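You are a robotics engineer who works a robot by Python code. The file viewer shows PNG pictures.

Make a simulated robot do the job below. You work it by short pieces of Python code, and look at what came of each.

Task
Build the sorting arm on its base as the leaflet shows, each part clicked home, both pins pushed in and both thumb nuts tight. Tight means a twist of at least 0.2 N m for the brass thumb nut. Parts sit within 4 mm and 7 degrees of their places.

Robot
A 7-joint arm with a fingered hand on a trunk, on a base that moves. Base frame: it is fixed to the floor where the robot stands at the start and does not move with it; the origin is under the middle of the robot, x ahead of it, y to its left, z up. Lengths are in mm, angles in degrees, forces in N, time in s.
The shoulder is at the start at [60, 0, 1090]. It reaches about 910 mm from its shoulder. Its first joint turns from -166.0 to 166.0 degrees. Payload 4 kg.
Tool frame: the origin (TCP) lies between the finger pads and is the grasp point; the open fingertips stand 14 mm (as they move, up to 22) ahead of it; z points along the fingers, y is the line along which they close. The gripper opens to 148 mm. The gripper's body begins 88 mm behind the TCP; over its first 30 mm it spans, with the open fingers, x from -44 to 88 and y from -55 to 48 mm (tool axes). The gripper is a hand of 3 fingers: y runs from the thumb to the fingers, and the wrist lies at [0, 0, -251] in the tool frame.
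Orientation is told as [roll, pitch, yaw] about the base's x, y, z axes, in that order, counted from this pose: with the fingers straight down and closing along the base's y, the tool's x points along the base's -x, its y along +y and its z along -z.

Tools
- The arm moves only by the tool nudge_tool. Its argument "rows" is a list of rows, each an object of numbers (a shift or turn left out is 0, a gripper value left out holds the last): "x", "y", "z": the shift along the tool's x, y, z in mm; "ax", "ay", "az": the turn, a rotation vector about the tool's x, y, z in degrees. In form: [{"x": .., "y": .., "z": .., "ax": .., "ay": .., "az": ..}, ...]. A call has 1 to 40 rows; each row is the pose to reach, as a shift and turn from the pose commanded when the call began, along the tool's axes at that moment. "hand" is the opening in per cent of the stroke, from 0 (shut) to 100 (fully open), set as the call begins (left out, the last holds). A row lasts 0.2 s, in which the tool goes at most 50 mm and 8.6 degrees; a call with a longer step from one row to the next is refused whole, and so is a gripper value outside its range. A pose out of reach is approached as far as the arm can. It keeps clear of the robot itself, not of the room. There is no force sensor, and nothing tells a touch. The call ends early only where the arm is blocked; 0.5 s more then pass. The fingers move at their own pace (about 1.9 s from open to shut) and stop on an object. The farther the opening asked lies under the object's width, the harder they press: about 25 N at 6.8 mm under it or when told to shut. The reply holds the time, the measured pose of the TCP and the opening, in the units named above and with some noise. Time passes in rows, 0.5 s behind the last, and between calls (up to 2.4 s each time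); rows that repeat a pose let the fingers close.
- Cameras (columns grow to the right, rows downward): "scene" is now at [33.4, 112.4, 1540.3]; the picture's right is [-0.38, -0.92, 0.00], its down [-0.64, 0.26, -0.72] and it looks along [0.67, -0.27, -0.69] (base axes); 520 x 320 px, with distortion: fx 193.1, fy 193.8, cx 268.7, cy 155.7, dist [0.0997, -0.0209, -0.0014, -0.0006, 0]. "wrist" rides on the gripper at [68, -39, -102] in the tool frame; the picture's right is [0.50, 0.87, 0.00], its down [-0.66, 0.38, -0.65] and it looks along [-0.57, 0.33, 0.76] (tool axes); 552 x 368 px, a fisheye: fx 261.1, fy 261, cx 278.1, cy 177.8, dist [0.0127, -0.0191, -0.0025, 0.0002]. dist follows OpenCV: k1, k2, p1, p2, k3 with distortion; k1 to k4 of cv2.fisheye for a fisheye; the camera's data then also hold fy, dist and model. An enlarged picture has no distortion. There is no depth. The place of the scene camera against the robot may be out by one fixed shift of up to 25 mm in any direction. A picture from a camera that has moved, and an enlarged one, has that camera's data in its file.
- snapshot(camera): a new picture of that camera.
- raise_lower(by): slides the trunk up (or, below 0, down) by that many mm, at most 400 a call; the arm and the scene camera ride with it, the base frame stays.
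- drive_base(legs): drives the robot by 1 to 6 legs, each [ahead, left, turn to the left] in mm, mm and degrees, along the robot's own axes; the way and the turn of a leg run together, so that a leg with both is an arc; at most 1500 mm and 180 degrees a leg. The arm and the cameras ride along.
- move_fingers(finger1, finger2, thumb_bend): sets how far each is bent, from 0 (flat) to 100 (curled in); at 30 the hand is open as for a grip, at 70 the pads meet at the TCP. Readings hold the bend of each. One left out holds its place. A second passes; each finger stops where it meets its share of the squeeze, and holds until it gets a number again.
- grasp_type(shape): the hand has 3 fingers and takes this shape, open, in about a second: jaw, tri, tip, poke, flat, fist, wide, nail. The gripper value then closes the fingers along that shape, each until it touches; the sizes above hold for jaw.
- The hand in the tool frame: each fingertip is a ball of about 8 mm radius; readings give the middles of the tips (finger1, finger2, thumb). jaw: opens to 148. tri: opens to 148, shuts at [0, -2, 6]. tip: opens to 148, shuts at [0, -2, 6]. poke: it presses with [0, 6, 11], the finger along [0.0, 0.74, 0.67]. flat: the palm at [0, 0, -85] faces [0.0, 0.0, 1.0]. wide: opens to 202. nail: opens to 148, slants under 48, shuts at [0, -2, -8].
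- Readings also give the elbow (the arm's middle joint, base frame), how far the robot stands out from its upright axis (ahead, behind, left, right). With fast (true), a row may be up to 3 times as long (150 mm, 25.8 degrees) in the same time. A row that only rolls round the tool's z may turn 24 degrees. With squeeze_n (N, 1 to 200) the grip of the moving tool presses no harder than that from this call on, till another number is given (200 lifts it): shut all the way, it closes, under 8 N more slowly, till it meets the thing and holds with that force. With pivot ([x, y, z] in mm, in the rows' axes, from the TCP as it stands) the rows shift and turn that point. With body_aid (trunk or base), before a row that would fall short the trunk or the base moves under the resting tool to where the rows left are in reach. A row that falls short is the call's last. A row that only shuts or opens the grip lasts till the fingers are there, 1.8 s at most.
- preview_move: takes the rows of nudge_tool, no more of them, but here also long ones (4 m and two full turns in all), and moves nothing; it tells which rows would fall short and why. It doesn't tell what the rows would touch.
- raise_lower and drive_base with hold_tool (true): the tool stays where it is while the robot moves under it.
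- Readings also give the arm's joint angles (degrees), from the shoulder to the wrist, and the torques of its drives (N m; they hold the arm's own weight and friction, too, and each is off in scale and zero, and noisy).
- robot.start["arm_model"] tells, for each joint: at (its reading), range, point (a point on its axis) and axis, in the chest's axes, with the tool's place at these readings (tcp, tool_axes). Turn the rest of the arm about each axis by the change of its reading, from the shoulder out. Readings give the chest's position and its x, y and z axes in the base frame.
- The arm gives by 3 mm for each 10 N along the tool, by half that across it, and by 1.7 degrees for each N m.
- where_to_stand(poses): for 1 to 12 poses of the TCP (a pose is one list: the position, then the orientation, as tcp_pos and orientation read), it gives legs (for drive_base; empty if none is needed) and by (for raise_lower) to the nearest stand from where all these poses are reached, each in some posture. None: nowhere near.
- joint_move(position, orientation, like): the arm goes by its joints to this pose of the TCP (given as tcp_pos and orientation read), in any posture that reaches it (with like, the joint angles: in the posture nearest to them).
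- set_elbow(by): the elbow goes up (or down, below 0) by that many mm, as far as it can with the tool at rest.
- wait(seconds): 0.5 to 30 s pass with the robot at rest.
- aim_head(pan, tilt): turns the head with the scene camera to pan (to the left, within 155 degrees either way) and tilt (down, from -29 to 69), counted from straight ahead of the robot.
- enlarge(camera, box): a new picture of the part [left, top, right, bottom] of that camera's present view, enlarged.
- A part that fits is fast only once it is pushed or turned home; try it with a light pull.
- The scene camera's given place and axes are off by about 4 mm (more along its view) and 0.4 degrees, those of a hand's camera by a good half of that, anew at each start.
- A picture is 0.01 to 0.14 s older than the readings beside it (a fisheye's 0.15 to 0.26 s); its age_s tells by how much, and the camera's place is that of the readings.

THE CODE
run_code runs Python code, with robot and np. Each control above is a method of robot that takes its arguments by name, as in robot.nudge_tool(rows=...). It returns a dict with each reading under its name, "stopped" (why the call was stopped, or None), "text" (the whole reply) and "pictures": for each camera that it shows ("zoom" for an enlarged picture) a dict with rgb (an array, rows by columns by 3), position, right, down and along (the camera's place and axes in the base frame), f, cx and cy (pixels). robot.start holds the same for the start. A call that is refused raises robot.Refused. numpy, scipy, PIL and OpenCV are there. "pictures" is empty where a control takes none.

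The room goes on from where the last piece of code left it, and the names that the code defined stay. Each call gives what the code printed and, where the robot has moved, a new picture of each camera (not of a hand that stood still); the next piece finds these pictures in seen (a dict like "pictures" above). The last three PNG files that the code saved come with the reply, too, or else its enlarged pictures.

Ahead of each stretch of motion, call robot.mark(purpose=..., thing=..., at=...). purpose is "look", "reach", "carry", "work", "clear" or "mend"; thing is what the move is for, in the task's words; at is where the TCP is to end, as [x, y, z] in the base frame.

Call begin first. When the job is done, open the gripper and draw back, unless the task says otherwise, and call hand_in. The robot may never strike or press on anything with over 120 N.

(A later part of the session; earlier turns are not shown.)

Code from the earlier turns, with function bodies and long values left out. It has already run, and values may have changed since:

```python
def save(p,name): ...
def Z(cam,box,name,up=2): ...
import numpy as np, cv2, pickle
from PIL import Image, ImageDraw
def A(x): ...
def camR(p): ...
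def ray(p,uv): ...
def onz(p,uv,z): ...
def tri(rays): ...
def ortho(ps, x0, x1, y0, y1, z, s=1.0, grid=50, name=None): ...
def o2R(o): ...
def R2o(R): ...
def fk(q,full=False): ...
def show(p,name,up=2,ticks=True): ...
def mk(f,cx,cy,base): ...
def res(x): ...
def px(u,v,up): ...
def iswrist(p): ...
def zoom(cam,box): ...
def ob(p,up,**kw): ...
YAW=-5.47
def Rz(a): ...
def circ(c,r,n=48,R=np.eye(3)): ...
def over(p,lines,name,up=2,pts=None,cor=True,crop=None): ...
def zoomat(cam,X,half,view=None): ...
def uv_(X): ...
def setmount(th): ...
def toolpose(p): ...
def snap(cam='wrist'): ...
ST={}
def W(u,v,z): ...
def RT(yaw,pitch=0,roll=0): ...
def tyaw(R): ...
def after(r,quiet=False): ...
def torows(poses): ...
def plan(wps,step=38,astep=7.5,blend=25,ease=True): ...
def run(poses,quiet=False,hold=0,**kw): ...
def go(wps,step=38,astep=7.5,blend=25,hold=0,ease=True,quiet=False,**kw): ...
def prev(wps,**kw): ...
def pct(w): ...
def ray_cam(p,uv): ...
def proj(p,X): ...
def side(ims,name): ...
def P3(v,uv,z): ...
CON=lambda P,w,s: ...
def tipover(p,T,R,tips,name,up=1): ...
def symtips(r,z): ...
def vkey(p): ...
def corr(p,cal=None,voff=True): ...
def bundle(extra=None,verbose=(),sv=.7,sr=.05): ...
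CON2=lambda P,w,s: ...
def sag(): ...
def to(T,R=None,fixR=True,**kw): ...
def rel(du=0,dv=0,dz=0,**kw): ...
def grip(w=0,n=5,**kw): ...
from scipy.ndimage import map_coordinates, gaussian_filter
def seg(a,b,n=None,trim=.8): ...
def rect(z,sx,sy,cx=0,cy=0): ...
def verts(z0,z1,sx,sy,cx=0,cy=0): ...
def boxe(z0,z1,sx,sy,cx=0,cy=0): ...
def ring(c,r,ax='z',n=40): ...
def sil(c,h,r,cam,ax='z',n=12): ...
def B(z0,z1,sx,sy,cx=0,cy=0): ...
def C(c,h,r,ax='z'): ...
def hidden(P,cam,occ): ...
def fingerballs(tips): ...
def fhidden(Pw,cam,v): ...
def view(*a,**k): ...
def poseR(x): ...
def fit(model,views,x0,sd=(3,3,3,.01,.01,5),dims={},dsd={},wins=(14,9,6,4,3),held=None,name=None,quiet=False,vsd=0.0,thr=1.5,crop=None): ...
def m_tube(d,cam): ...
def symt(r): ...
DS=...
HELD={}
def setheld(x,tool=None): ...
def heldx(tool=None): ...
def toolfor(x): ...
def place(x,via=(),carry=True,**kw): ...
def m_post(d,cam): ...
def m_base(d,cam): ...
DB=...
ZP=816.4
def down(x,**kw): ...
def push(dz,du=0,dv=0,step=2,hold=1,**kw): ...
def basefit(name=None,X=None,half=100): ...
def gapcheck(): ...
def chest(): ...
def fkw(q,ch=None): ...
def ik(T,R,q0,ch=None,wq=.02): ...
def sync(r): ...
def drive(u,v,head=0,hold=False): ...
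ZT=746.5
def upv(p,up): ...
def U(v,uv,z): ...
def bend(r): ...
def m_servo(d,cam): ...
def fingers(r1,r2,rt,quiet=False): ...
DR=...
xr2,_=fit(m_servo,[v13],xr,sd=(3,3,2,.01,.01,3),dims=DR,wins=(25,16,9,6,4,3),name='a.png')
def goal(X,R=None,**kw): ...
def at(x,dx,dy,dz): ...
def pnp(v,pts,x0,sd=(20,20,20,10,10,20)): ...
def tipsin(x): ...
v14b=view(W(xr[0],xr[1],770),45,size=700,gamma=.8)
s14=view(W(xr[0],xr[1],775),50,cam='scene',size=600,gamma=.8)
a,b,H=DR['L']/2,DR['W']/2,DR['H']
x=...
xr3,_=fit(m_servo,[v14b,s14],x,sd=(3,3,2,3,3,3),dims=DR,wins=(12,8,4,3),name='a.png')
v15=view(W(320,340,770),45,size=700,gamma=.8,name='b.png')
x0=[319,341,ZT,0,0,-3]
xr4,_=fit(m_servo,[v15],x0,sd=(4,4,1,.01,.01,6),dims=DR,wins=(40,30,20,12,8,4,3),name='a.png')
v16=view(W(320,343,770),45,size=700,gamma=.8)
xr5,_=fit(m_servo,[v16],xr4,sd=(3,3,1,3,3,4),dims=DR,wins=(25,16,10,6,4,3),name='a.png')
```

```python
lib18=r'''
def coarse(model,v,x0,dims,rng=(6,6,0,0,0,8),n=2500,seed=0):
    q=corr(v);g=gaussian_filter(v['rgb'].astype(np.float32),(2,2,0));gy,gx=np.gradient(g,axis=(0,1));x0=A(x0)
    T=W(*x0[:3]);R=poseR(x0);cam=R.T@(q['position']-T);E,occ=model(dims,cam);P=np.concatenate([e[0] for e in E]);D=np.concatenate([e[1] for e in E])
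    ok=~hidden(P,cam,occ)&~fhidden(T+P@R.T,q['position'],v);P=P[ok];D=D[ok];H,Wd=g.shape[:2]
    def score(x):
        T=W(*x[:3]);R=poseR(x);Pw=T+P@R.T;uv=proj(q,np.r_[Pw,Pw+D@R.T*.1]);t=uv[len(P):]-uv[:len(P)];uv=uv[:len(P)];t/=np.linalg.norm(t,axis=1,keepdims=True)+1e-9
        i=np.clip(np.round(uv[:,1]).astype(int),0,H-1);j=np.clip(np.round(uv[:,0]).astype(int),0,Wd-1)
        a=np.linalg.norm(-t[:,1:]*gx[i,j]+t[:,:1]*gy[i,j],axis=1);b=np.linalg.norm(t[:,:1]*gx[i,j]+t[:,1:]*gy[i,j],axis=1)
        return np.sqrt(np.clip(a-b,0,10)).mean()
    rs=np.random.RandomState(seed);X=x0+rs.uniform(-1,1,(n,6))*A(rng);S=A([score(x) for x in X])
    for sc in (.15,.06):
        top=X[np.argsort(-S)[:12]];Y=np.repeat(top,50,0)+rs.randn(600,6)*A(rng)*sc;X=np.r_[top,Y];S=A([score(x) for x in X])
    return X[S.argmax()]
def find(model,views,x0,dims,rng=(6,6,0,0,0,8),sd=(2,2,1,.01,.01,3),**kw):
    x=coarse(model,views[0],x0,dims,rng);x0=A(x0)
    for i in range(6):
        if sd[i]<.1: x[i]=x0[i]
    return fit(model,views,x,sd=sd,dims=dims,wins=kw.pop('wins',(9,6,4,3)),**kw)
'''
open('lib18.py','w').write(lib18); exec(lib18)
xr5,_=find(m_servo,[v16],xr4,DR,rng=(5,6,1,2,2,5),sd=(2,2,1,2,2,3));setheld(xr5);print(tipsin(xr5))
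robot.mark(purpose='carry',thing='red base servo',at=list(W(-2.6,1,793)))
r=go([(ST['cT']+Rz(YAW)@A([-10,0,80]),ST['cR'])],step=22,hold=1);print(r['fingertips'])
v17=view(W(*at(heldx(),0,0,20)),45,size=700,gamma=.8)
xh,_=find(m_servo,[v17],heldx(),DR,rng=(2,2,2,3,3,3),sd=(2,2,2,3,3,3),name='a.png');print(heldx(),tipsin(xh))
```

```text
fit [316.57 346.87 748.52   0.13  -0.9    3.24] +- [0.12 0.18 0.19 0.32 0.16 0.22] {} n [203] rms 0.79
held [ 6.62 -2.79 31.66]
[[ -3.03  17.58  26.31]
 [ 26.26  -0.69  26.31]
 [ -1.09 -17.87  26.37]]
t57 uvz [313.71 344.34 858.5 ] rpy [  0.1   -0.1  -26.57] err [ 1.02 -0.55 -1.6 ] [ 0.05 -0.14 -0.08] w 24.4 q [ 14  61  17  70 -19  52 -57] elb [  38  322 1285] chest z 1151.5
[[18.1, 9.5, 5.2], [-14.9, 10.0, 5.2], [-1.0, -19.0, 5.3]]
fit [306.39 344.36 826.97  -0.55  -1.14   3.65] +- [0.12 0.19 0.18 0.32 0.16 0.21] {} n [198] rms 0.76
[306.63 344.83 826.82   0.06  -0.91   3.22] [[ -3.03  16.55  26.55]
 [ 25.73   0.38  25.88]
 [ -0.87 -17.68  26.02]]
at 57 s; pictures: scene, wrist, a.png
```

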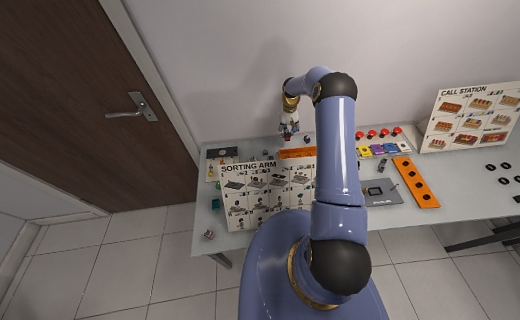

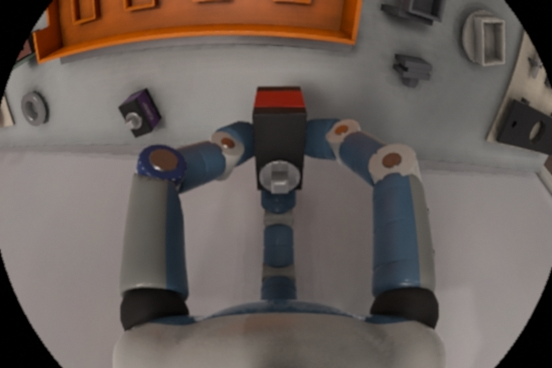

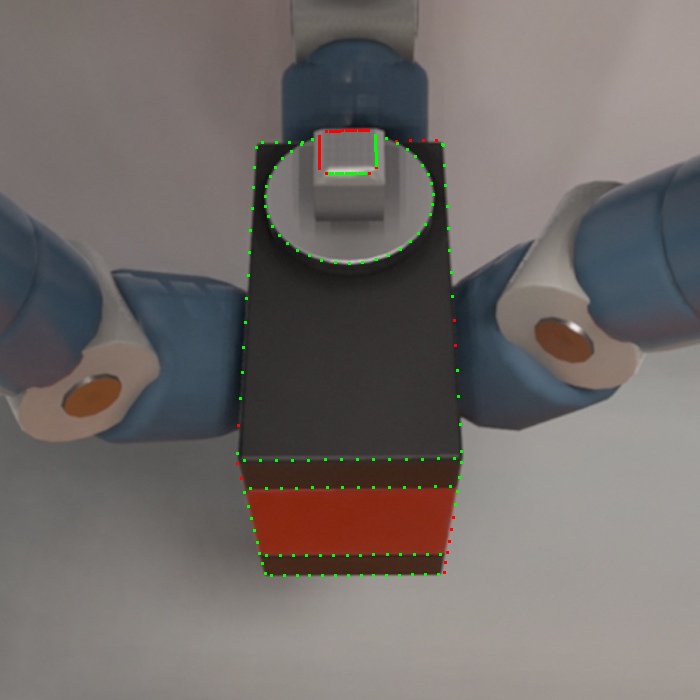

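```python
setheld(xh)
XB=A([-2.3,-3.4,759.9,0,0,-.25])
tgt=np.r_[at(XB,0,DB['kv'],0),0,0,XB[5]-90]
T1,R1=toolfor(tgt+[0,0,85,0,0,0]);T2,R2=toolfor(tgt+[0,0,30,0,0,0])
wps=[(W(270,200,890),RT(-55)),(W(110,40,890),RT(-100)),(T1,R1),(T2,R2)]
prev(wps)
r=go(wps,hold=2);print(heldx())
v18=view(W(*at(XB,0,0,15)),75,size=1000,gamma=.7,asp=.9,name='a.png')
```

```text
held [ 6.62 -3.32 31.5 ]
every row is in reach
fingertips at the last pose, as now bent (base frame): [[430.0, -603.0, 817.0], [410.0, -629.0, 816.0], [396.0, -601.0, 816.0]]
t62 uvz [ -3.99  -0.82 820.31] rpy [   0.08    1.33 -120.5 ] err [-0.88 -0.08 -0.96] [ 0.15 -0.08 -0.03] w 24.1 q [ 55  51  -2 101   5  29 -30] elb [-105  151 1338] chest z 1151.5
[ -3.08   7.18 788.96   0.15  -0.08 -90.28]
at 62 s; pictures: scene, wrist, a.png
```

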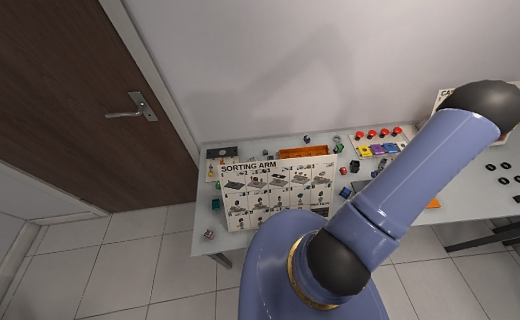

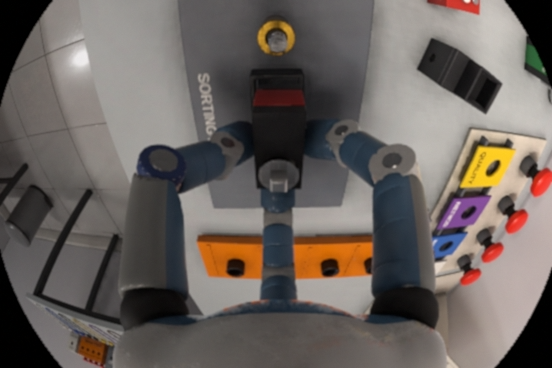

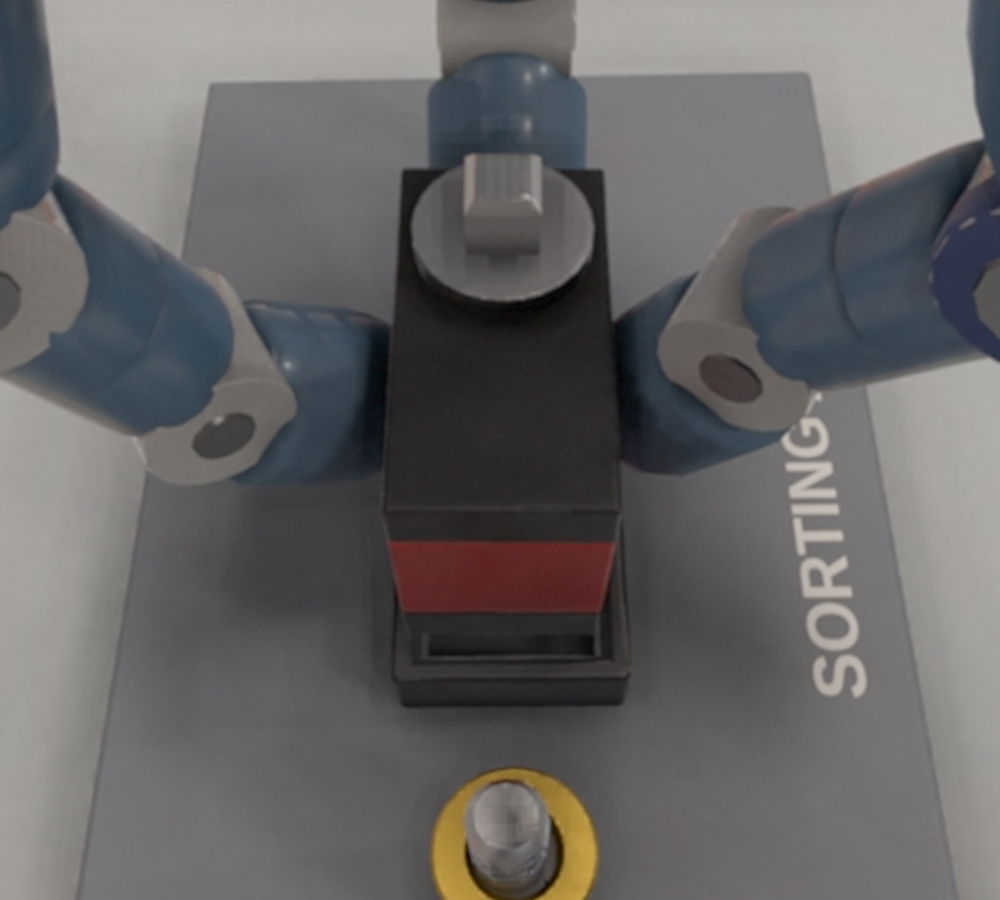

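```python
lib19=r'''
_fh=globals().get('_fh',fhidden)
def fhidden(Pw,cam,v):
    h=_fh(Pw,cam,v)
    for x,occ in v.get('occ',[]):
        T=W(*x[:3]);R=poseR(A(x));big=[]
        for o in occ: big.append(('b',o[1]-.8,o[2]+.8) if o[0]=='b' else ('c',o[1],o[2],o[3]+.8,o[4]))
        h=h|hidden((Pw-T)@R,R.T@(cam-T),big)
    return h
def withocc(v,*items):
    q=dict(v);q['occ']=[(x,m(d,A([1e3,1e3,1e3]))[1]) for x,m,d in items];return q
def shift(xh,xt,dz=None,rot=True,**kw):
    """move the held part from pose xh to xt (both measured in the same picture)"""
    xt=A(xt).copy()
    if dz is not None: xt[2]+=dz
    M=poseR(xt)@poseR(A(xh)).T if rot else np.eye(3)
    Tn=W(*xt[:3])+M@(ST['T']-W(*xh[:3]))
    return go([(ST['cT']+Tn-ST['T'],M@ST['cR'])],**kw)
'''
open('lib19.py','w').write(lib19); exec(lib19)
xh,_=find(m_servo,[v18],heldx(),DR,rng=(1.5,1.5,1.5,2,2,2),sd=(1,1,1,1,1,2),name='b.png',crop=30)
v18b=view(W(*at(XB,0,15,10)),110,size=1100,gamma=.7)
xb,_=find(m_base,[withocc(v18b,(xh,m_servo,DR)),withocc(v18,(xh,m_servo,DR))],XB,DB,rng=(4,4,2,0,0,1),sd=(2,2,2,.01,.01,1),name='a.png',crop=20)
Image.open('a.png').reduce(2).save('a.png')
tg=np.r_[at(xb,0,DB['kv'],0),0,0,xb[5]-90];print(tg,xh,tg-xh)
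```

```text
fit [ -2.44   8.19 789.02   0.45  -1.95 -90.26] +- [0.18 0.16 0.19 0.23 0.3  0.2 ] {} n [186] rms 0.84
fit [ -3.83  -5.43 761.09   0.     0.    -0.18] +- [0.06 0.07 0.14 0.01 0.01 0.06] {} n [155, 116] rms 0.8
[ -3.79   5.15 761.09   0.     0.   -90.18] [ -2.44   8.19 789.02   0.45  -1.95 -90.26] [ -1.35  -3.04 -27.93  -0.45   1.95   0.08]
at 62 s; pictures: b.png, a.png
```

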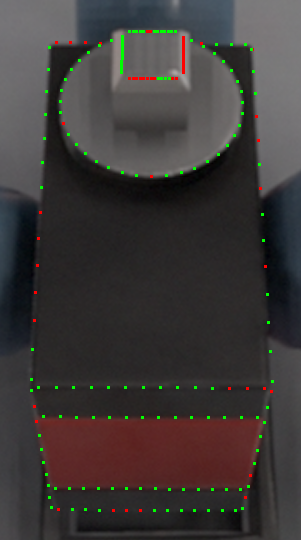

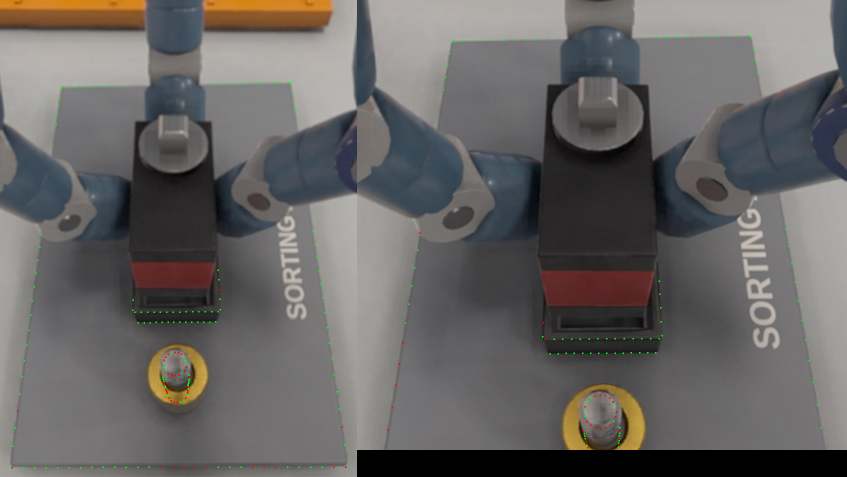

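```python
xh[4]=-1.2;xh[3]=.3;xh[0]-=.25;setheld(xh)
r=shift(xh,tg,dz=16.5,step=6,hold=2)
def meas_servo(name='a.png'):
    v=view(W(*at(XB,0,10,25)),60,size=900,gamma=.7);vb=view(W(*at(XB,0,15,10)),110,size=1100,gamma=.7)
    xh,_=fit(m_servo,[v],heldx(),sd=(1,1,1,1,1,1),dims=DR,wins=(10,6,4,3),name=name,crop=70)
    xb,_=find(m_base,[withocc(vb,(xh,m_servo,DR)),withocc(v,(xh,m_servo,DR))],XB,DB,rng=(4,4,2,0,0,1),sd=(2,2,2,.01,.01,1))
    tg=np.r_[at(xb,0,DB['kv'],0),0,0,xb[5]-90];print('to go',tg-xh);return xh,tg
xh,tg=meas_servo()
```

```text
held [ 7.69 -3.5  31.47]
t63 uvz [ -2.59  -5.04 809.23] rpy [  -0.51    0.53 -120.52] err [ 0.96 -1.43 -0.67] [ 0.06 -0.37 -0.11] w 24.7 q [ 54  53  -3  99   5  29 -30] elb [-100  151 1330] chest z 1151.5
fit [ -1.72   3.86 778.03   0.42  -0.6  -90.39] +- [0.18 0.14 0.19 0.23 0.31 0.21] {} n [192] rms 0.82
fit [ -3.76  -5.52 760.25   0.     0.    -0.24] +- [0.06 0.07 0.13 0.01 0.01 0.06] {} n [164, 124] rms 0.86
to go [ -2.     1.2  -17.78  -0.42   0.6    0.15]
at 63 s; pictures: scene, wrist, a.png
```

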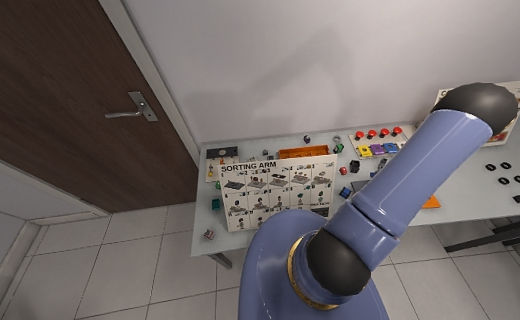

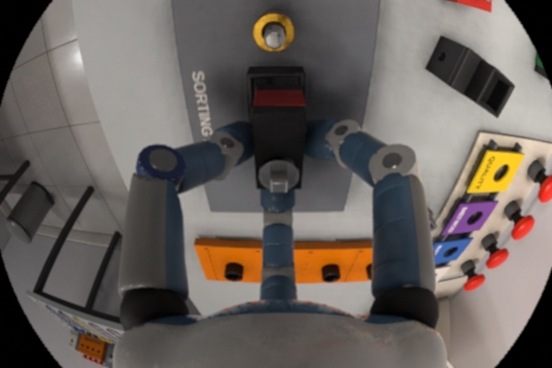

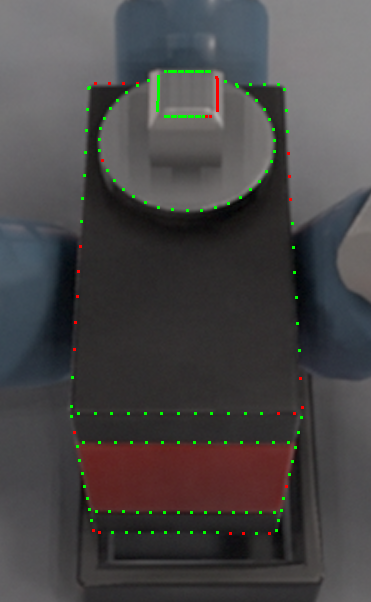

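```python
setheld(xh)
r=rel(-1.8,1.0,-3.5,step=3,hold=2)
xh,tg=meas_servo()
```

```text
held [ 7.82 -3.49 31.3 ]
t64 uvz [ -3.46  -3.82 806.1 ] rpy [  -0.46    0.5  -120.51] err [ 1.88 -1.21 -0.3 ] [ 0.01 -0.4  -0.11] w 25.0 q [ 54  53  -3 100   5  28 -30] elb [ -99  146 1329] chest z 1151.5
fit [ -2.73   5.41 775.17   1.01  -0.63 -90.63] +- [0.19 0.16 0.2  0.23 0.33 0.21] {} n [204] rms 0.97
fit [ -3.2   -6.5  760.72   0.     0.    -0.24] +- [0.06 0.07 0.13 0.01 0.01 0.06] {} n [161, 121] rms 0.77
to go [ -0.43  -1.32 -14.45  -1.01   0.63   0.4 ]
at 64 s; pictures: scene, wrist, a.png
```

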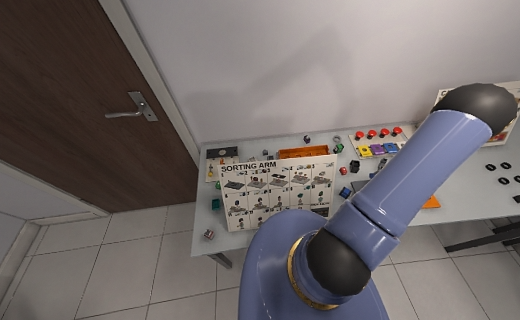

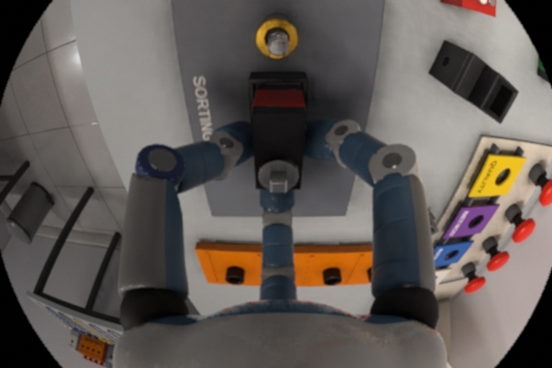

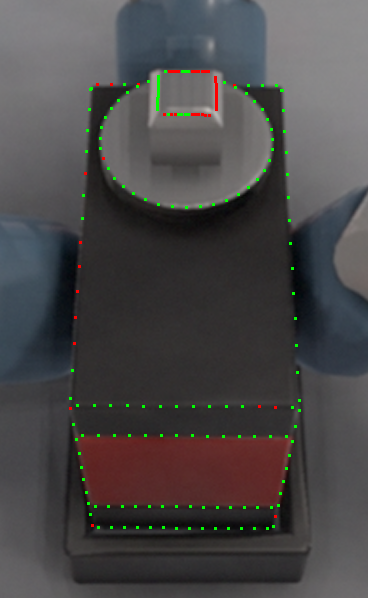

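```python
setheld(xh)
r=rel(-.2,-.6,-6,step=2,hold=1)
xh,tg=meas_servo()
```

```text
held [ 8.05 -3.81 31.03]
t66 uvz [ -4.87  -2.41 798.02] rpy [  -0.62    0.48 -120.52] err [ 0.68  0.81 -2.39] [ 0.07 -0.25 -0.12] w 25.4 q [ 54  54  -3  99   5  28 -30] elb [ -97  144 1321] chest z 1151.5
fit [ -3.96   6.68 767.15   0.86  -0.71 -90.18] +- [0.21 0.15 0.2  0.22 0.35 0.22] {} n [188] rms 0.82
fit [ -4.15  -4.77 758.44   0.     0.    -0.28] +- [0.06 0.07 0.13 0.01 0.01 0.06] {} n [165, 119] rms 0.85
to go [-0.14 -0.87 -8.7  -0.86  0.71 -0.1 ]
at 66 s; pictures: scene, wrist, a.png
```

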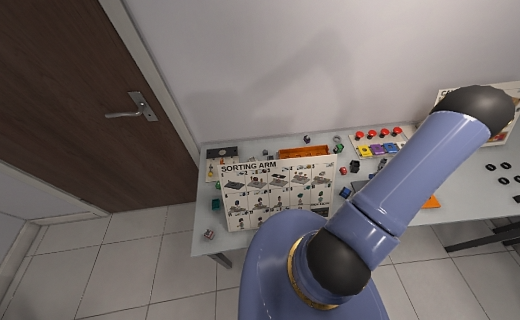

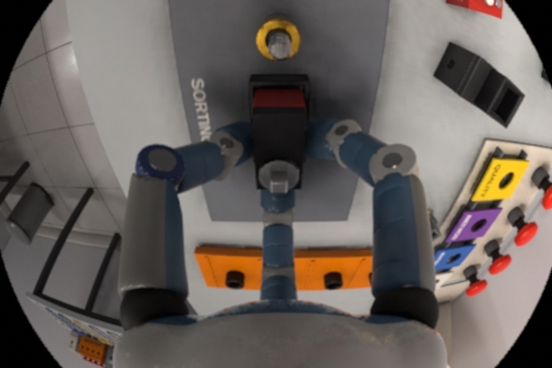

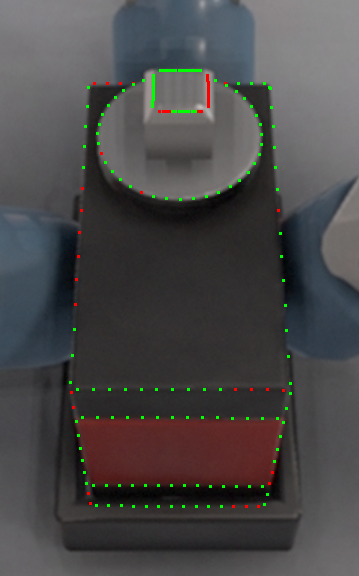

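```python
setheld(xh)
robot.mark(purpose='work',thing='red base servo',at=list(ST['T']-[0,0,9]))
r=rel(0,-.4,-12.5,step=2.5,hold=1,hand=0,squeeze_n=25);print(r['fingertips'],r['joint torques'],'cmd z',ST['cT'][2])
xh,tg=meas_servo();print('tool above plate',ST['T'][2]-tg[2],'above servo',ST['T'][2]-xh[2])
```

```text
held [ 8.03 -3.5  30.98]
t68 uvz [ -4.6   -4.45 791.04] rpy [  -0.49    0.54 -120.42] err [ 0.95 -0.84  3.13] [ 0.06 -0.39 -0.02] w 25.8 q [ 54  55  -2  98   5  27 -30] elb [ -95  141 1315] chest z 1151.6
[[16.3, 9.9, 5.8], [-13.7, 7.8, 3.8], [0.3, -18.5, 5.2]] [-0.39, -13.37, 0.46, -1.76, 0.04, -0.19, 0.03] cmd z 787.903933086944
fit [ -3.73   5.79 761.62   0.86  -0.56 -89.76] +- [0.25 0.17 0.2  0.24 0.41 0.23] {} n [194] rms 0.88
fit [ -4.13  -5.72 759.6    0.     0.    -0.17] +- [0.05 0.06 0.12 0.01 0.01 0.05] {} n [168, 121] rms 0.81
to go [-0.37 -0.93 -2.01 -0.86  0.56 -0.41]
tool above plate 31.43119081766031 above servo 29.419242753295862
at 68 s; pictures: scene, wrist, a.png
```

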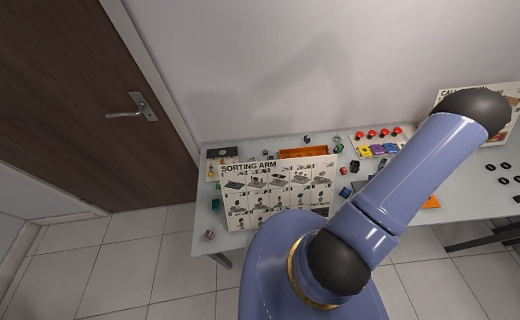

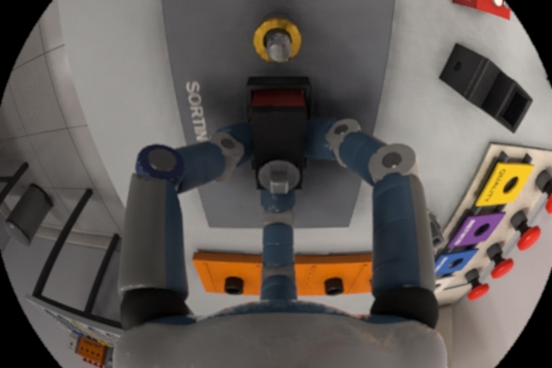

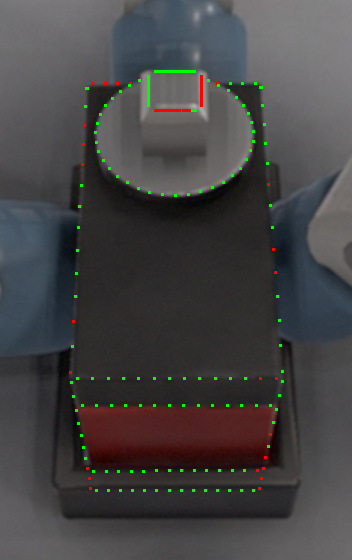

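```python
setheld(xh)
r=rel(0,0,-3,step=1.5,hold=1);print(r['fingertips'],r['joint torques'],'cmd z',ST['cT'][2])
xh,tg=meas_servo();print('tool above plate',ST['T'][2]-tg[2],'above servo',ST['T'][2]-xh[2])
```

```text
held [ 8.99 -4.18 29.54]
t69 uvz [ -3.83  -5.26 792.08] rpy [  -0.83    0.39 -120.32] err [ 1.71 -1.64  7.18] [ 0.1  -0.02  0.09] w 26.3 q [ 54  55  -3  98   5  28 -29] elb [ -95  143 1315] chest z 1152.3
[[16.8, 10.4, 4.1], [-13.2, 8.0, 3.8], [0.3, -18.5, 5.2]] [-0.24, -10.09, 0.48, -1.11, 0.04, -0.52, 0.04] cmd z 784.903933086944
fit [ -3.25   5.11 763.25   0.98  -0.17 -89.75] +- [0.25 0.18 0.19 0.23 0.42 0.23] {} n [200] rms 0.83
fit [ -3.41  -6.46 761.19   0.     0.    -0.12] +- [0.06 0.06 0.12 0.01 0.01 0.05] {} n [167, 121] rms 0.8
to go [-0.14 -0.99 -2.06 -0.98  0.17 -0.37]
tool above plate 30.891699156100913 above servo 28.83340098347105
at 69 s; pictures: scene, wrist, a.png
```

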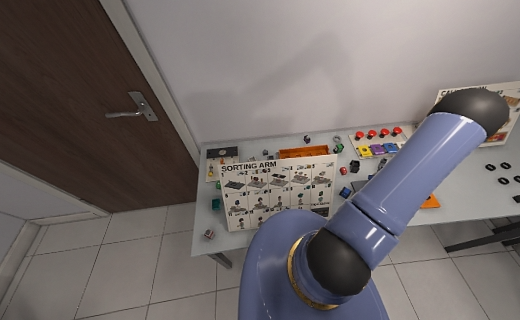

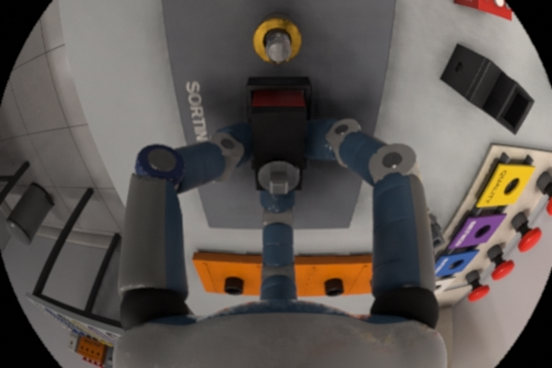

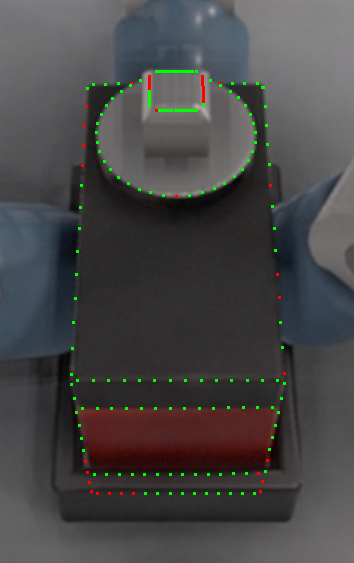

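```python
setheld(xh)
r=rel(0,0,12,step=4,hold=1);print(r['fingertips'],r['joint torques'],'cmd z',ST['cT'][2])
HELD['t'][2]+=2
xh,tg=meas_servo();print('tool above plate',ST['T'][2]-tg[2],'above servo',ST['T'][2]-xh[2])
```

```text
held [ 9.05 -4.31 28.96]
t70 uvz [ -6.8   -5.01 791.61] rpy [  -1.      0.35 -120.35] err [-1.25 -1.4  -5.29] [0.16 0.15 0.05] w 25.9 q [ 54  55  -3  98   5  28 -30] elb [ -95  144 1317] chest z 1151.9
[[17.1, 10.7, 5.4], [-13.2, 8.0, 3.8], [-0.1, -18.7, 5.1]] [-0.46, -22.54, 0.07, -5.02, 0.05, 0.12, 0.09] cmd z 796.903933086944
fit [ -6.12   5.22 761.47   0.86   0.46 -89.94] +- [0.25 0.15 0.2  0.21 0.41 0.22] {} n [200] rms 0.83
fit [ -5.99  -6.25 759.65   0.     0.    -0.17] +- [0.05 0.06 0.11 0.01 0.01 0.05] {} n [167, 130] rms 0.75
to go [ 0.16 -0.89 -1.82 -0.86 -0.46 -0.23]
tool above plate 31.965205351526038 above servo 30.149744913443556
at 70 s; pictures: scene, wrist, a.png
```

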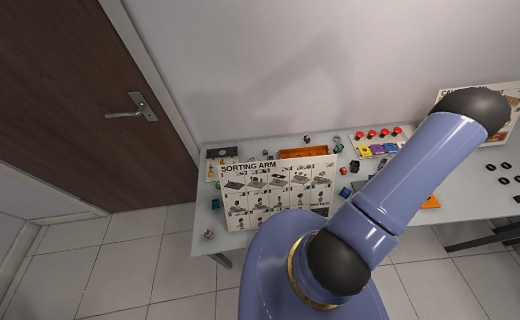

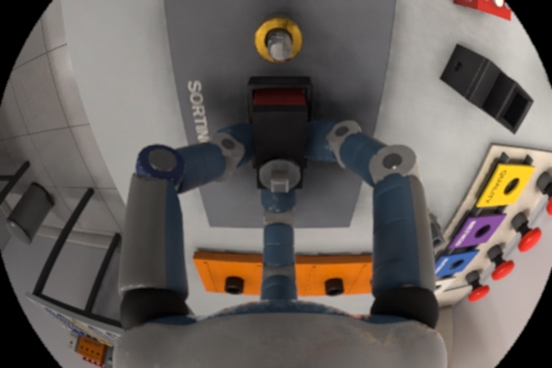

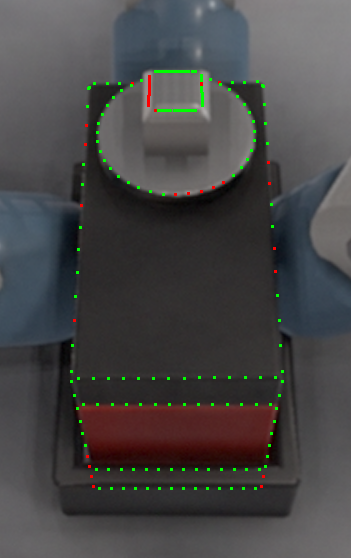

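```python
robot.mark(purpose='clear',thing='red base servo',at=list(W(-4,-4,870)))
r=rel(0,0,-4.5,step=5,hand=pct(42),hold=2)
robot.mark(purpose='reach',thing='second brass spacer',at=list(W(149,521,781)))
wps=[(ST['cT']+[0,0,85],ST['cR']),(W(190,120,900),RT(-130)),(W(230,300,900),RT(-140)),(W(200,490,880),RT(-150))]
prev(wps+[(W(149,521,830),RT(-150)),(W(149,521,780),RT(-150))])
r=go(wps,hold=2)
v19=view(W(130,521,780),120,size=900,gamma=.8,name='a.png')
```

```text
t71 uvz [ -6.76  -5.1  791.57] rpy [  -0.93    0.26 -120.42] err [-1.22 -1.49 -0.84] [ 0.04  0.13 -0.01] w 42.3 q [ 54  55  -3  98   5  28 -29] elb [ -95  144 1317] chest z 1150.8
every row is in reach
fingertips at the last pose, as now bent (base frame): [[641.0, -111.0, 776.0], [598.0, -128.0, 775.0], [601.0, -82.0, 774.0]]
t76 uvz [199.18 490.38 881.05] rpy [  -0.13    0.39 -150.03] err [-0.82  0.38  1.05] [ 0.31 -0.27 -0.02] w 42.5 q [-22  44 -12 101  15  37  61] elb [ -25  472 1372] chest z 1150.8
at 76 s; pictures: scene, wrist, a.png
```

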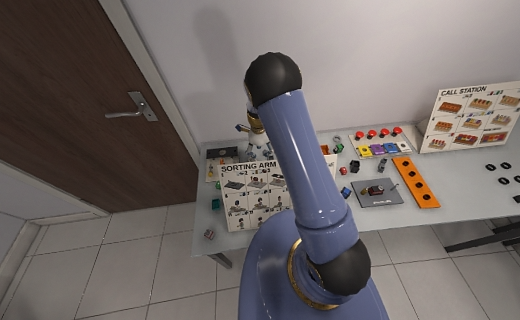

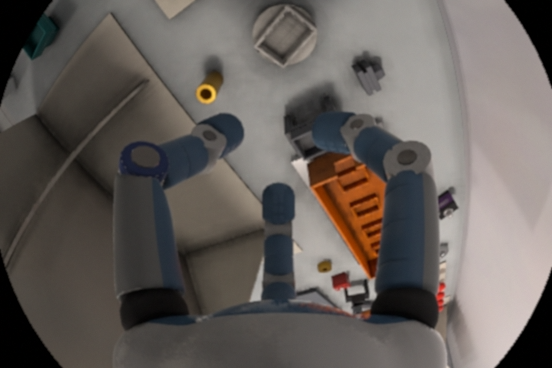

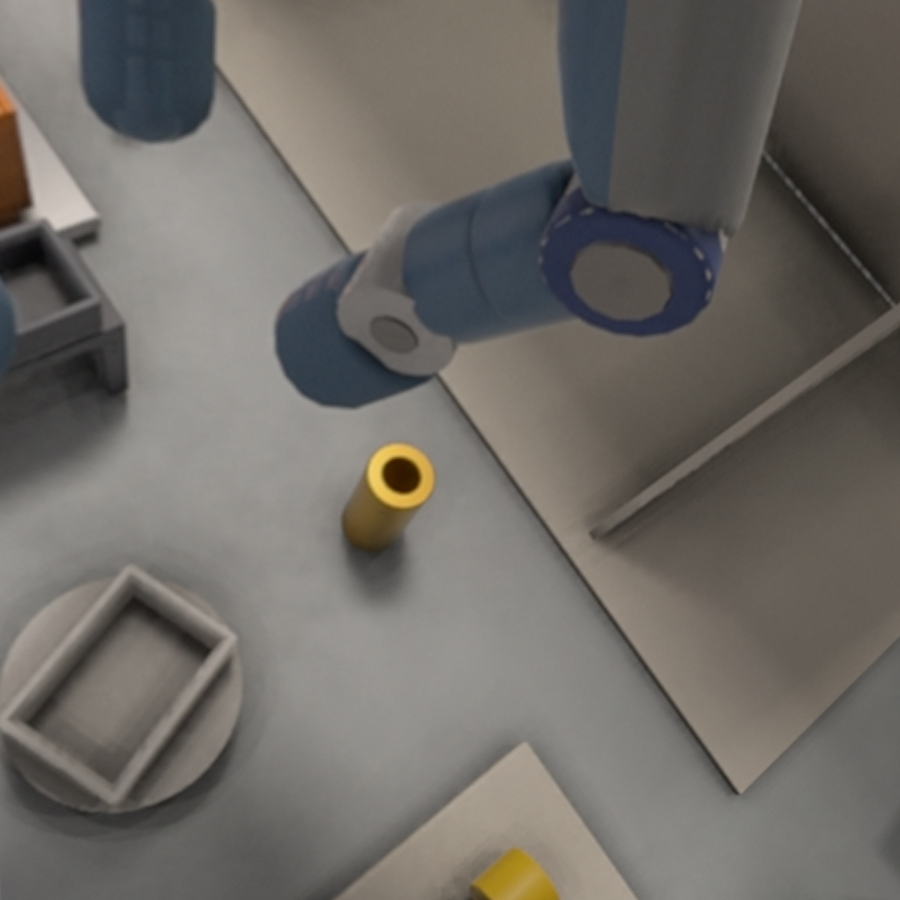

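```python
v19t=view(W(227,525,765),45,size=700,gamma=1);v19b=view(W(209,436,775),55,size=700,gamma=.7)
v=view(W(149,521,765),35,size=600,gamma=.8)
xs,_=find(m_tube,[v],[149,521.4,ZT,0,0,0],DS,rng=(6,6,1,0,0,0),sd=(2,2,1,.01,.01,.01))
r=go([(ST['cT']+W(xs[0],xs[1],845)-ST['T'],RT(-150)),(ST['cT']+W(xs[0],xs[1],806)-ST['T'],RT(-150))],step=25,hold=2,hand=pct(32))
v20=view(W(xs[0],xs[1],765),35,size=600,gamma=.8)
xs,_=find(m_tube,[v20],xs,DS,rng=(5,5,1,0,0,0),sd=(2,2,1,.01,.01,.01),name='b.png');print(r['fingertips'])
side([v19t,v19b],'a.png')
```

```text
fit [147.08 520.5  746.02   0.     0.     0.  ] +- [0.26 0.12 0.58 0.01 0.01 0.01] {} n [125] rms 0.8
t78 uvz [147.72 519.59 804.83] rpy [   0.08    0.11 -150.06] err [-0.19 -0.53 -0.12] [-0.02 -0.14 -0.06] w 30.6 q [-25  50  -9 108  18  23  63] elb [ -11  496 1338] chest z 1150.8
fit [147.06 517.94 746.     0.    -0.    -0.  ] +- [0.13 0.23 0.42 0.01 0.01 0.01] {} n [125] rms 0.79
[[21.8, 12.2, 6.5], [-20.3, 12.4, 6.3], [0.1, -24.4, 6.2]]
at 78 s; pictures: scene, wrist, b.png, a.png
```

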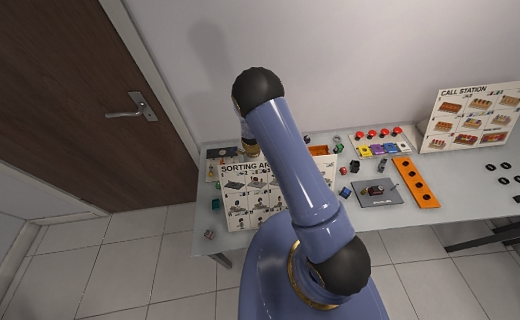

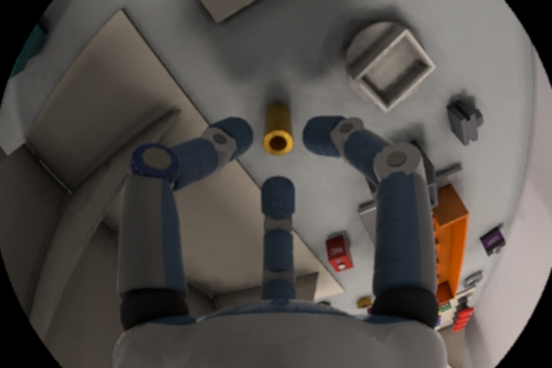

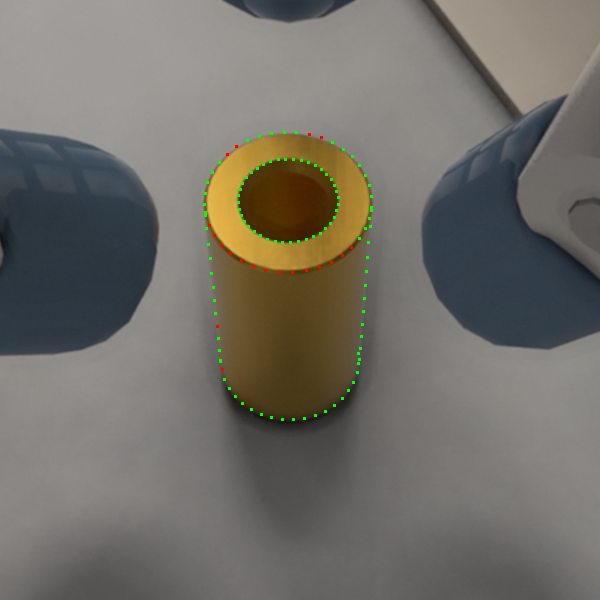

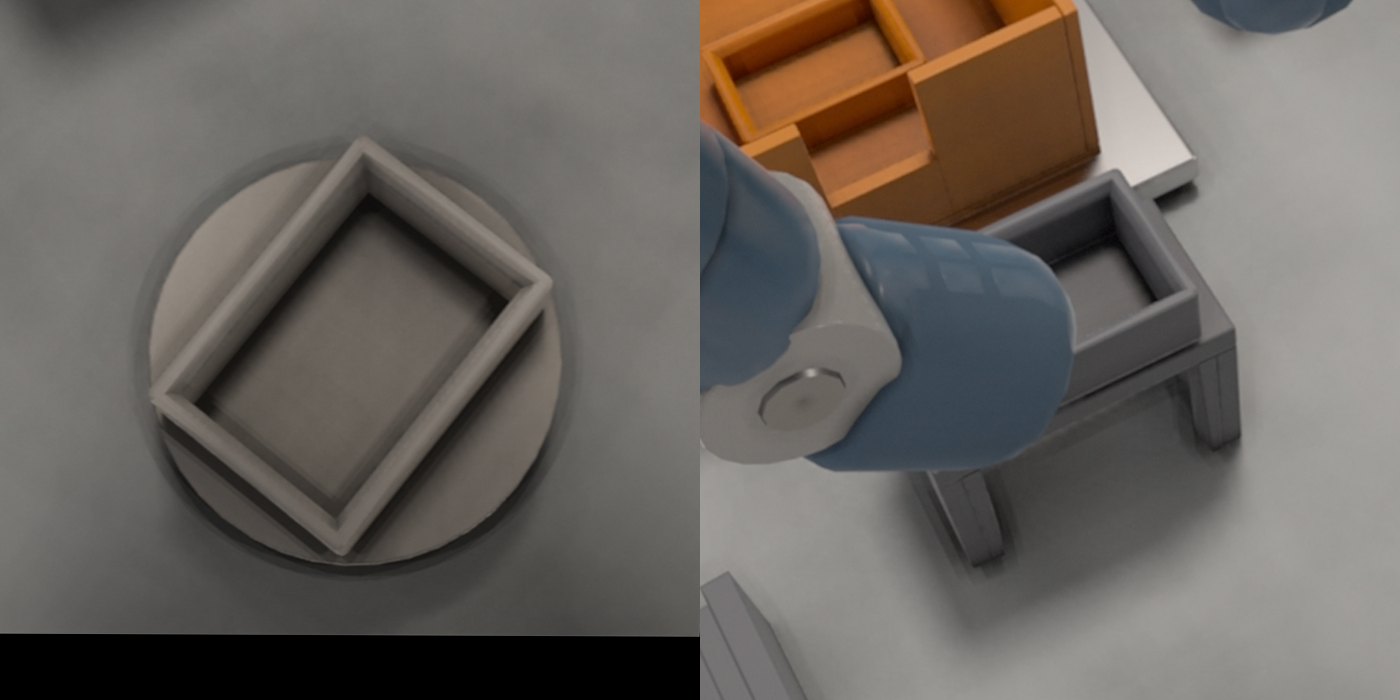

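```python
r=goal([xs[0],xs[1],xs[2]+34],step=12)
r=grip(0,n=6,squeeze_n=15)
v=view(W(xs[0],xs[1],765),35,size=600,gamma=.8)
xh,_=find(m_tube,[v],xs,DS,rng=(3,3,1,3,3,0),sd=(2,2,1,3,3,.01));setheld(xh)
robot.mark(purpose='carry',thing='second brass spacer',at=list(W(-3,-67.5,794)))
pr=at(XB,0,-DB['pv'],0)+[-.5,-1,0]
T2,R2=toolfor([pr[0],pr[1],ZP+25,0,0,0])
if ST['r']['grip_width']>8:
    r=go([(ST['cT']+Rz(YAW)@A([8,0,60]),ST['cR']),(W(215,470,890),RT(-150)),(W(225,290,900),RT(-150)),(W(150,60,900),RT(-150)),(T2+[0,0,15],R2),(T2,R2)],hold=2)
    v21=view(W(pr[0],pr[1],820),45,size=800,gamma=.8,asp=1.2)
    xh,_=find(m_tube,[v21],heldx(),DS,rng=(2,2,1,3,3,0),sd=(2,2,1,3,3,.01),name='a.png');print(heldx())
```

```text
t79 uvz [147.42 517.31 778.72] rpy [  -0.06    0.2  -150.01] err [ 0.17 -1.16 -1.39] [ 0.15 -0.14 -0.01] w 30.6 q [-24  54  -8 107  19  20  62] elb [   3  499 1322] chest z 1150.8
t81 uvz [147.57 517.42 778.91] rpy [  -0.05    0.22 -150.  ] err [ 0.31 -1.05 -1.21] [ 0.16 -0.16 -0.  ] w 12.2 q [-24  54  -8 107  19  20  62] elb [   3  499 1322] chest z 1150.8
   tips [[12.1, 8.2, 6.0], [-11.0, 7.4, 5.5], [-0.2, -14.6, 6.1]] [66.0, 68.0, 67.0]
fit [147.09 515.37 745.92  -1.78   1.25  -0.  ] +- [0.18 0.25 0.45 0.29 0.26 0.01] {} n [97] rms 0.69
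held [-1.56  1.57 32.98]
t86 uvz [ -2.13 -69.25 873.93] rpy [  -0.81    2.1  -149.9 ] err [ 1.19 -1.81 -0.51] [-0.19 -0.    0.13] w 12.6 q [ 55  51  -9  86  13  44 -10] elb [-108  147 1335] chest z 1150.7
fit [ -1.97 -69.9  841.13  -0.6    1.28   0.13] +- [0.15 0.2  0.39 0.22 0.22 0.01] {} n [89] rms 0.83
[ -1.88 -70.39 840.9   -0.19  -0.     0.13]
at 86 s; pictures: scene, wrist, a.png
```

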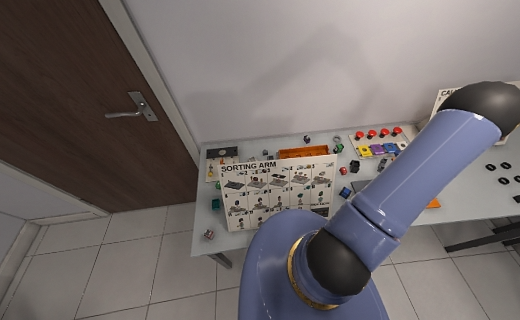

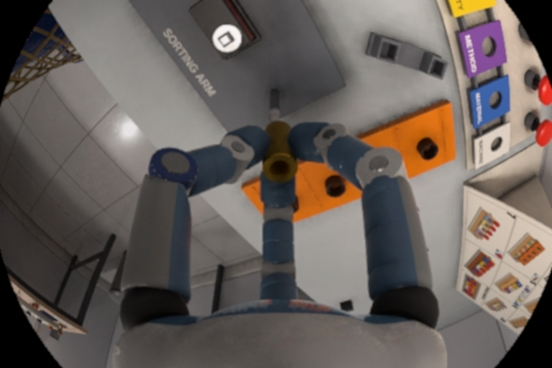

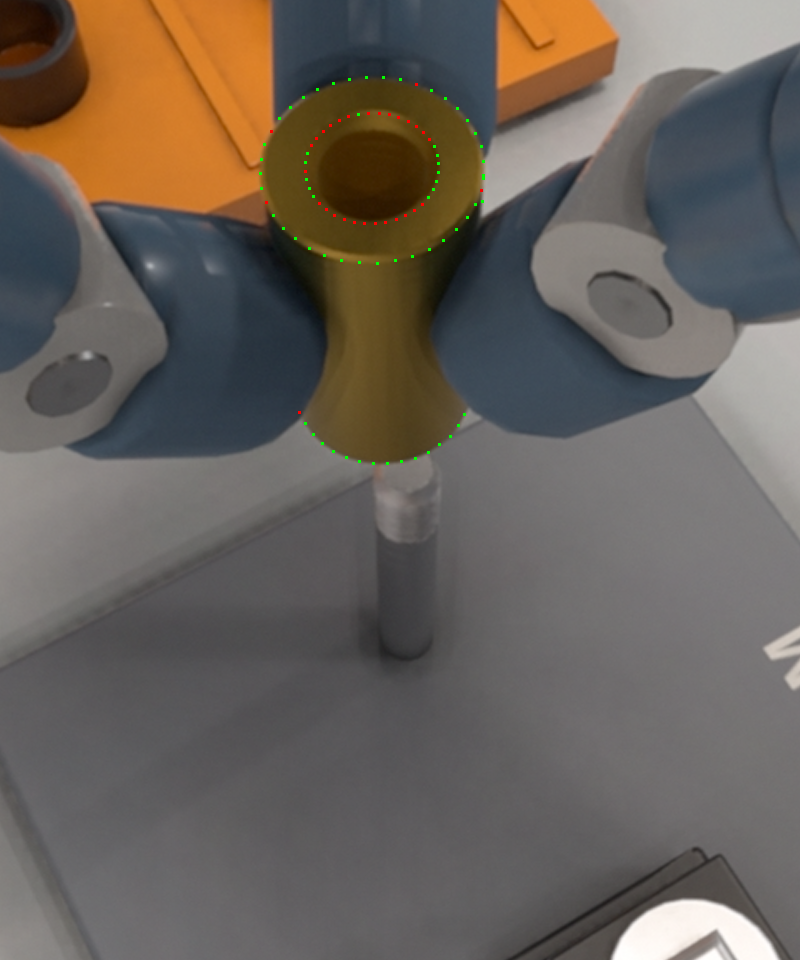

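```python
lib20=r'''
def m_base2(d,cam):
    E=rect(0,d['sx'],d['sy']);E=[seg(e[0][0]-e[1][0]*.8,e[0][-1]+e[1][0]*.8,40) for e in E];occ=[B(-12,0,d['sx'],d['sy']),B(0,37,24,45,0,d['kv']),C((0,d['pv'],0),36.7,9)]
    for s in(-1,1):
        c=A([0,s*d['pv'],0]);E+=sil(c,d['ph']-2,d['r'],cam,n=24)+ring(c,d['r'],n=24)+ring(c+[0,0,d['ph']],3.1,n=16);occ+=[C(c,d['ph']-1,d['r'])]
    E+=rect(d['kh'],d['kx'],d['ky'],0,d['kv'])+rect(0,d['kx'],d['ky'],0,d['kv']);occ+=[B(0,d['kh'],d['kx'],d['ky'],0,d['kv'])]
    return E,occ
'''
open('lib20.py','w').write(lib20); exec(lib20)
def meas_sp(name='a.png'):
    v=view(W(pr[0],pr[1],heldx()[2]-15),45,size=800,gamma=.8,asp=1.2);vb=view(W(pr[0],pr[1]+10,770),90,size=1000,gamma=.7)
    xh,_=fit(m_tube,[v],heldx(),sd=(1,1,1,1,1,.01),dims=DS,wins=(10,6,4,3))
    xb,_=find(m_base2,[withocc(vb,(xh,m_tube,DS)),withocc(v,(xh,m_tube,DS))],XB,DB,rng=(5,5,2,0,0,1),sd=(2,2,2,.01,.01,1),name=name,crop=10)
    Image.open(name).reduce(2).save(name)
    tg=np.r_[at(xb,0,-DB['pv'],0),0,0,xh[5]];print('to go',tg-xh);return xh,tg
setheld(xh);xh,tg=meas_sp('b.png');setheld(xh)
r=shift(xh,tg,dz=DB['ph']+3,step=8,hold=2)
xh,tg=meas_sp()
```

```text
held [-1.39  1.1  32.76]
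fit [ -1.94 -69.93 841.18  -0.61   1.26   0.13] +- [0.15 0.2  0.39 0.22 0.22 0.01] {} n [88] rms 0.86
fit [ -5.1   -6.39 760.83   0.    -0.    -0.06] +- [0.09 0.07 0.22 0.01 0.01 0.09] {} n [185, 107] rms 0.63
to go [ -3.22  -0.53 -80.35   0.61  -1.26   0.  ]
held [-1.38  1.14 32.71]
t88 uvz [ -6.11 -69.54 852.55] rpy [  -0.88    3.79 -149.88] err [ 1.15 -1.22 -1.2 ] [ 0.11 -0.18  0.16] w 12.1 q [ 57  53  -8  86  14  42 -12] elb [-110  137 1324] chest z 1150.7
fit [ -4.89 -69.64 819.9    0.37  -0.63   0.17] +- [0.15 0.19 0.4  0.22 0.22 0.01] {} n [87] rms 0.81
fit [ -5.85  -5.76 759.45  -0.     0.     0.01] +- [0.09 0.07 0.26 0.01 0.01 0.1 ] {} n [142, 82] rms 0.61
to go [ -0.95  -0.19 -60.45  -0.37   0.63   0.  ]
at 88 s; pictures: scene, wrist, b.png, a.png
```

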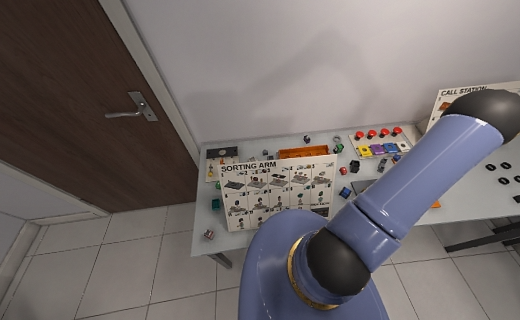

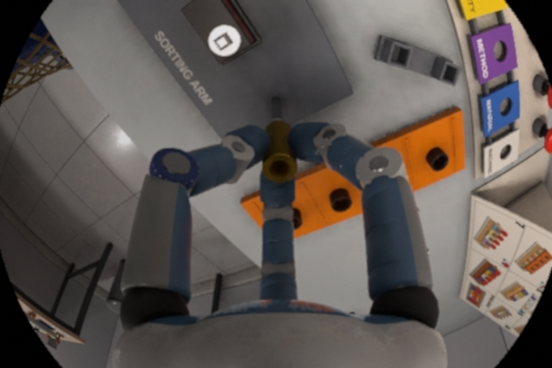

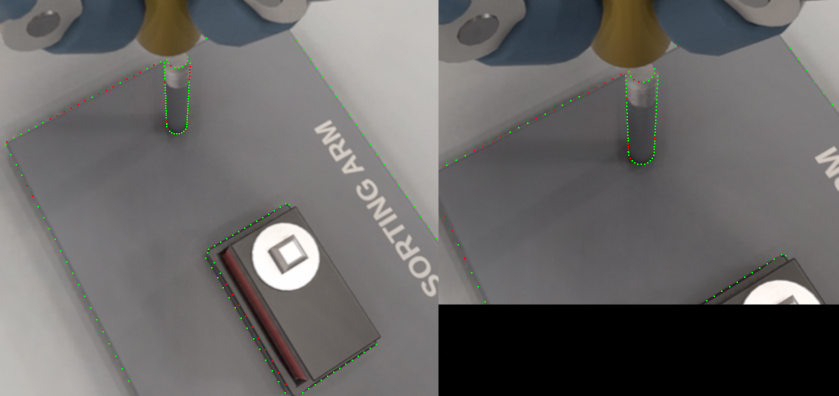

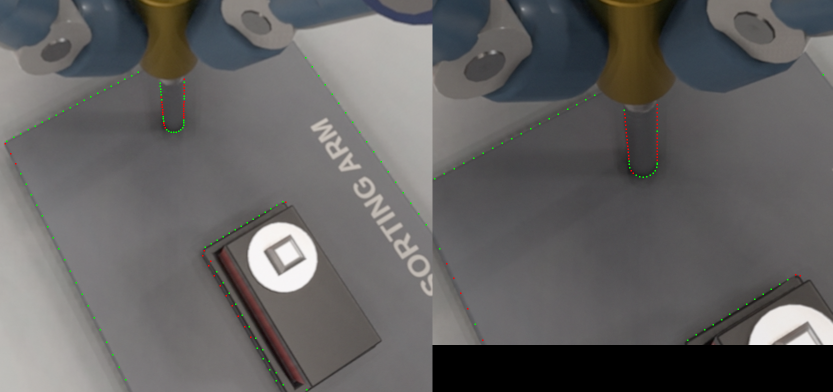

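```python
setheld(xh);j0=ST['r']['joint torques'][1]
r=rel(-.5,0,-12,step=3);print(j0,r['joint torques'])
if ST['e'][2]<2.2:
    r=rel(0,0,-49.5,step=12,hold=1);print(r['joint torques'])
    v=view(W(pr[0],pr[1],785),35,size=500,gamma=.8,asp=1.2)
    xh,_=find(m_tube,[v],heldx(),DS,rng=(2,2,3,1,1,0),sd=(2,2,2,1,1,.01),name='a.png');print(heldx())
```

```text
held [-1.16  1.2  32.63]
t89 uvz [ -7.76 -69.44 840.88] rpy [  -0.84    3.78 -149.92] err [-0.01 -1.12 -0.86] [ 0.07 -0.19  0.12] w 12.5 q [ 57  55  -7  86  15  41 -12] elb [-113  134 1320] chest z 1150.7
-19.89 [-0.48, -20.01, -0.52, -4.26, 0.05, 0.15, 0.04]
t91 uvz [ -6.87 -67.28 793.56] rpy [  -0.74    3.67 -149.91] err [0.88 1.03 1.31] [-0.07 -0.14  0.12] w 13.5 q [ 58  61  -6  84  15  37 -13] elb [-107  119 1286] chest z 1150.7
[0.02, -16.78, -0.47, -3.18, -0.08, -0.26, 0.02]
fit [ -5.96 -67.14 761.8    0.9    0.09   0.12] +- [0.3  0.51 0.64 0.55 0.43 0.01] {} n [93] rms 0.67
[ -5.67 -67.48 760.91   0.2   -0.59   0.12]
at 91 s; pictures: scene, wrist, a.png
```

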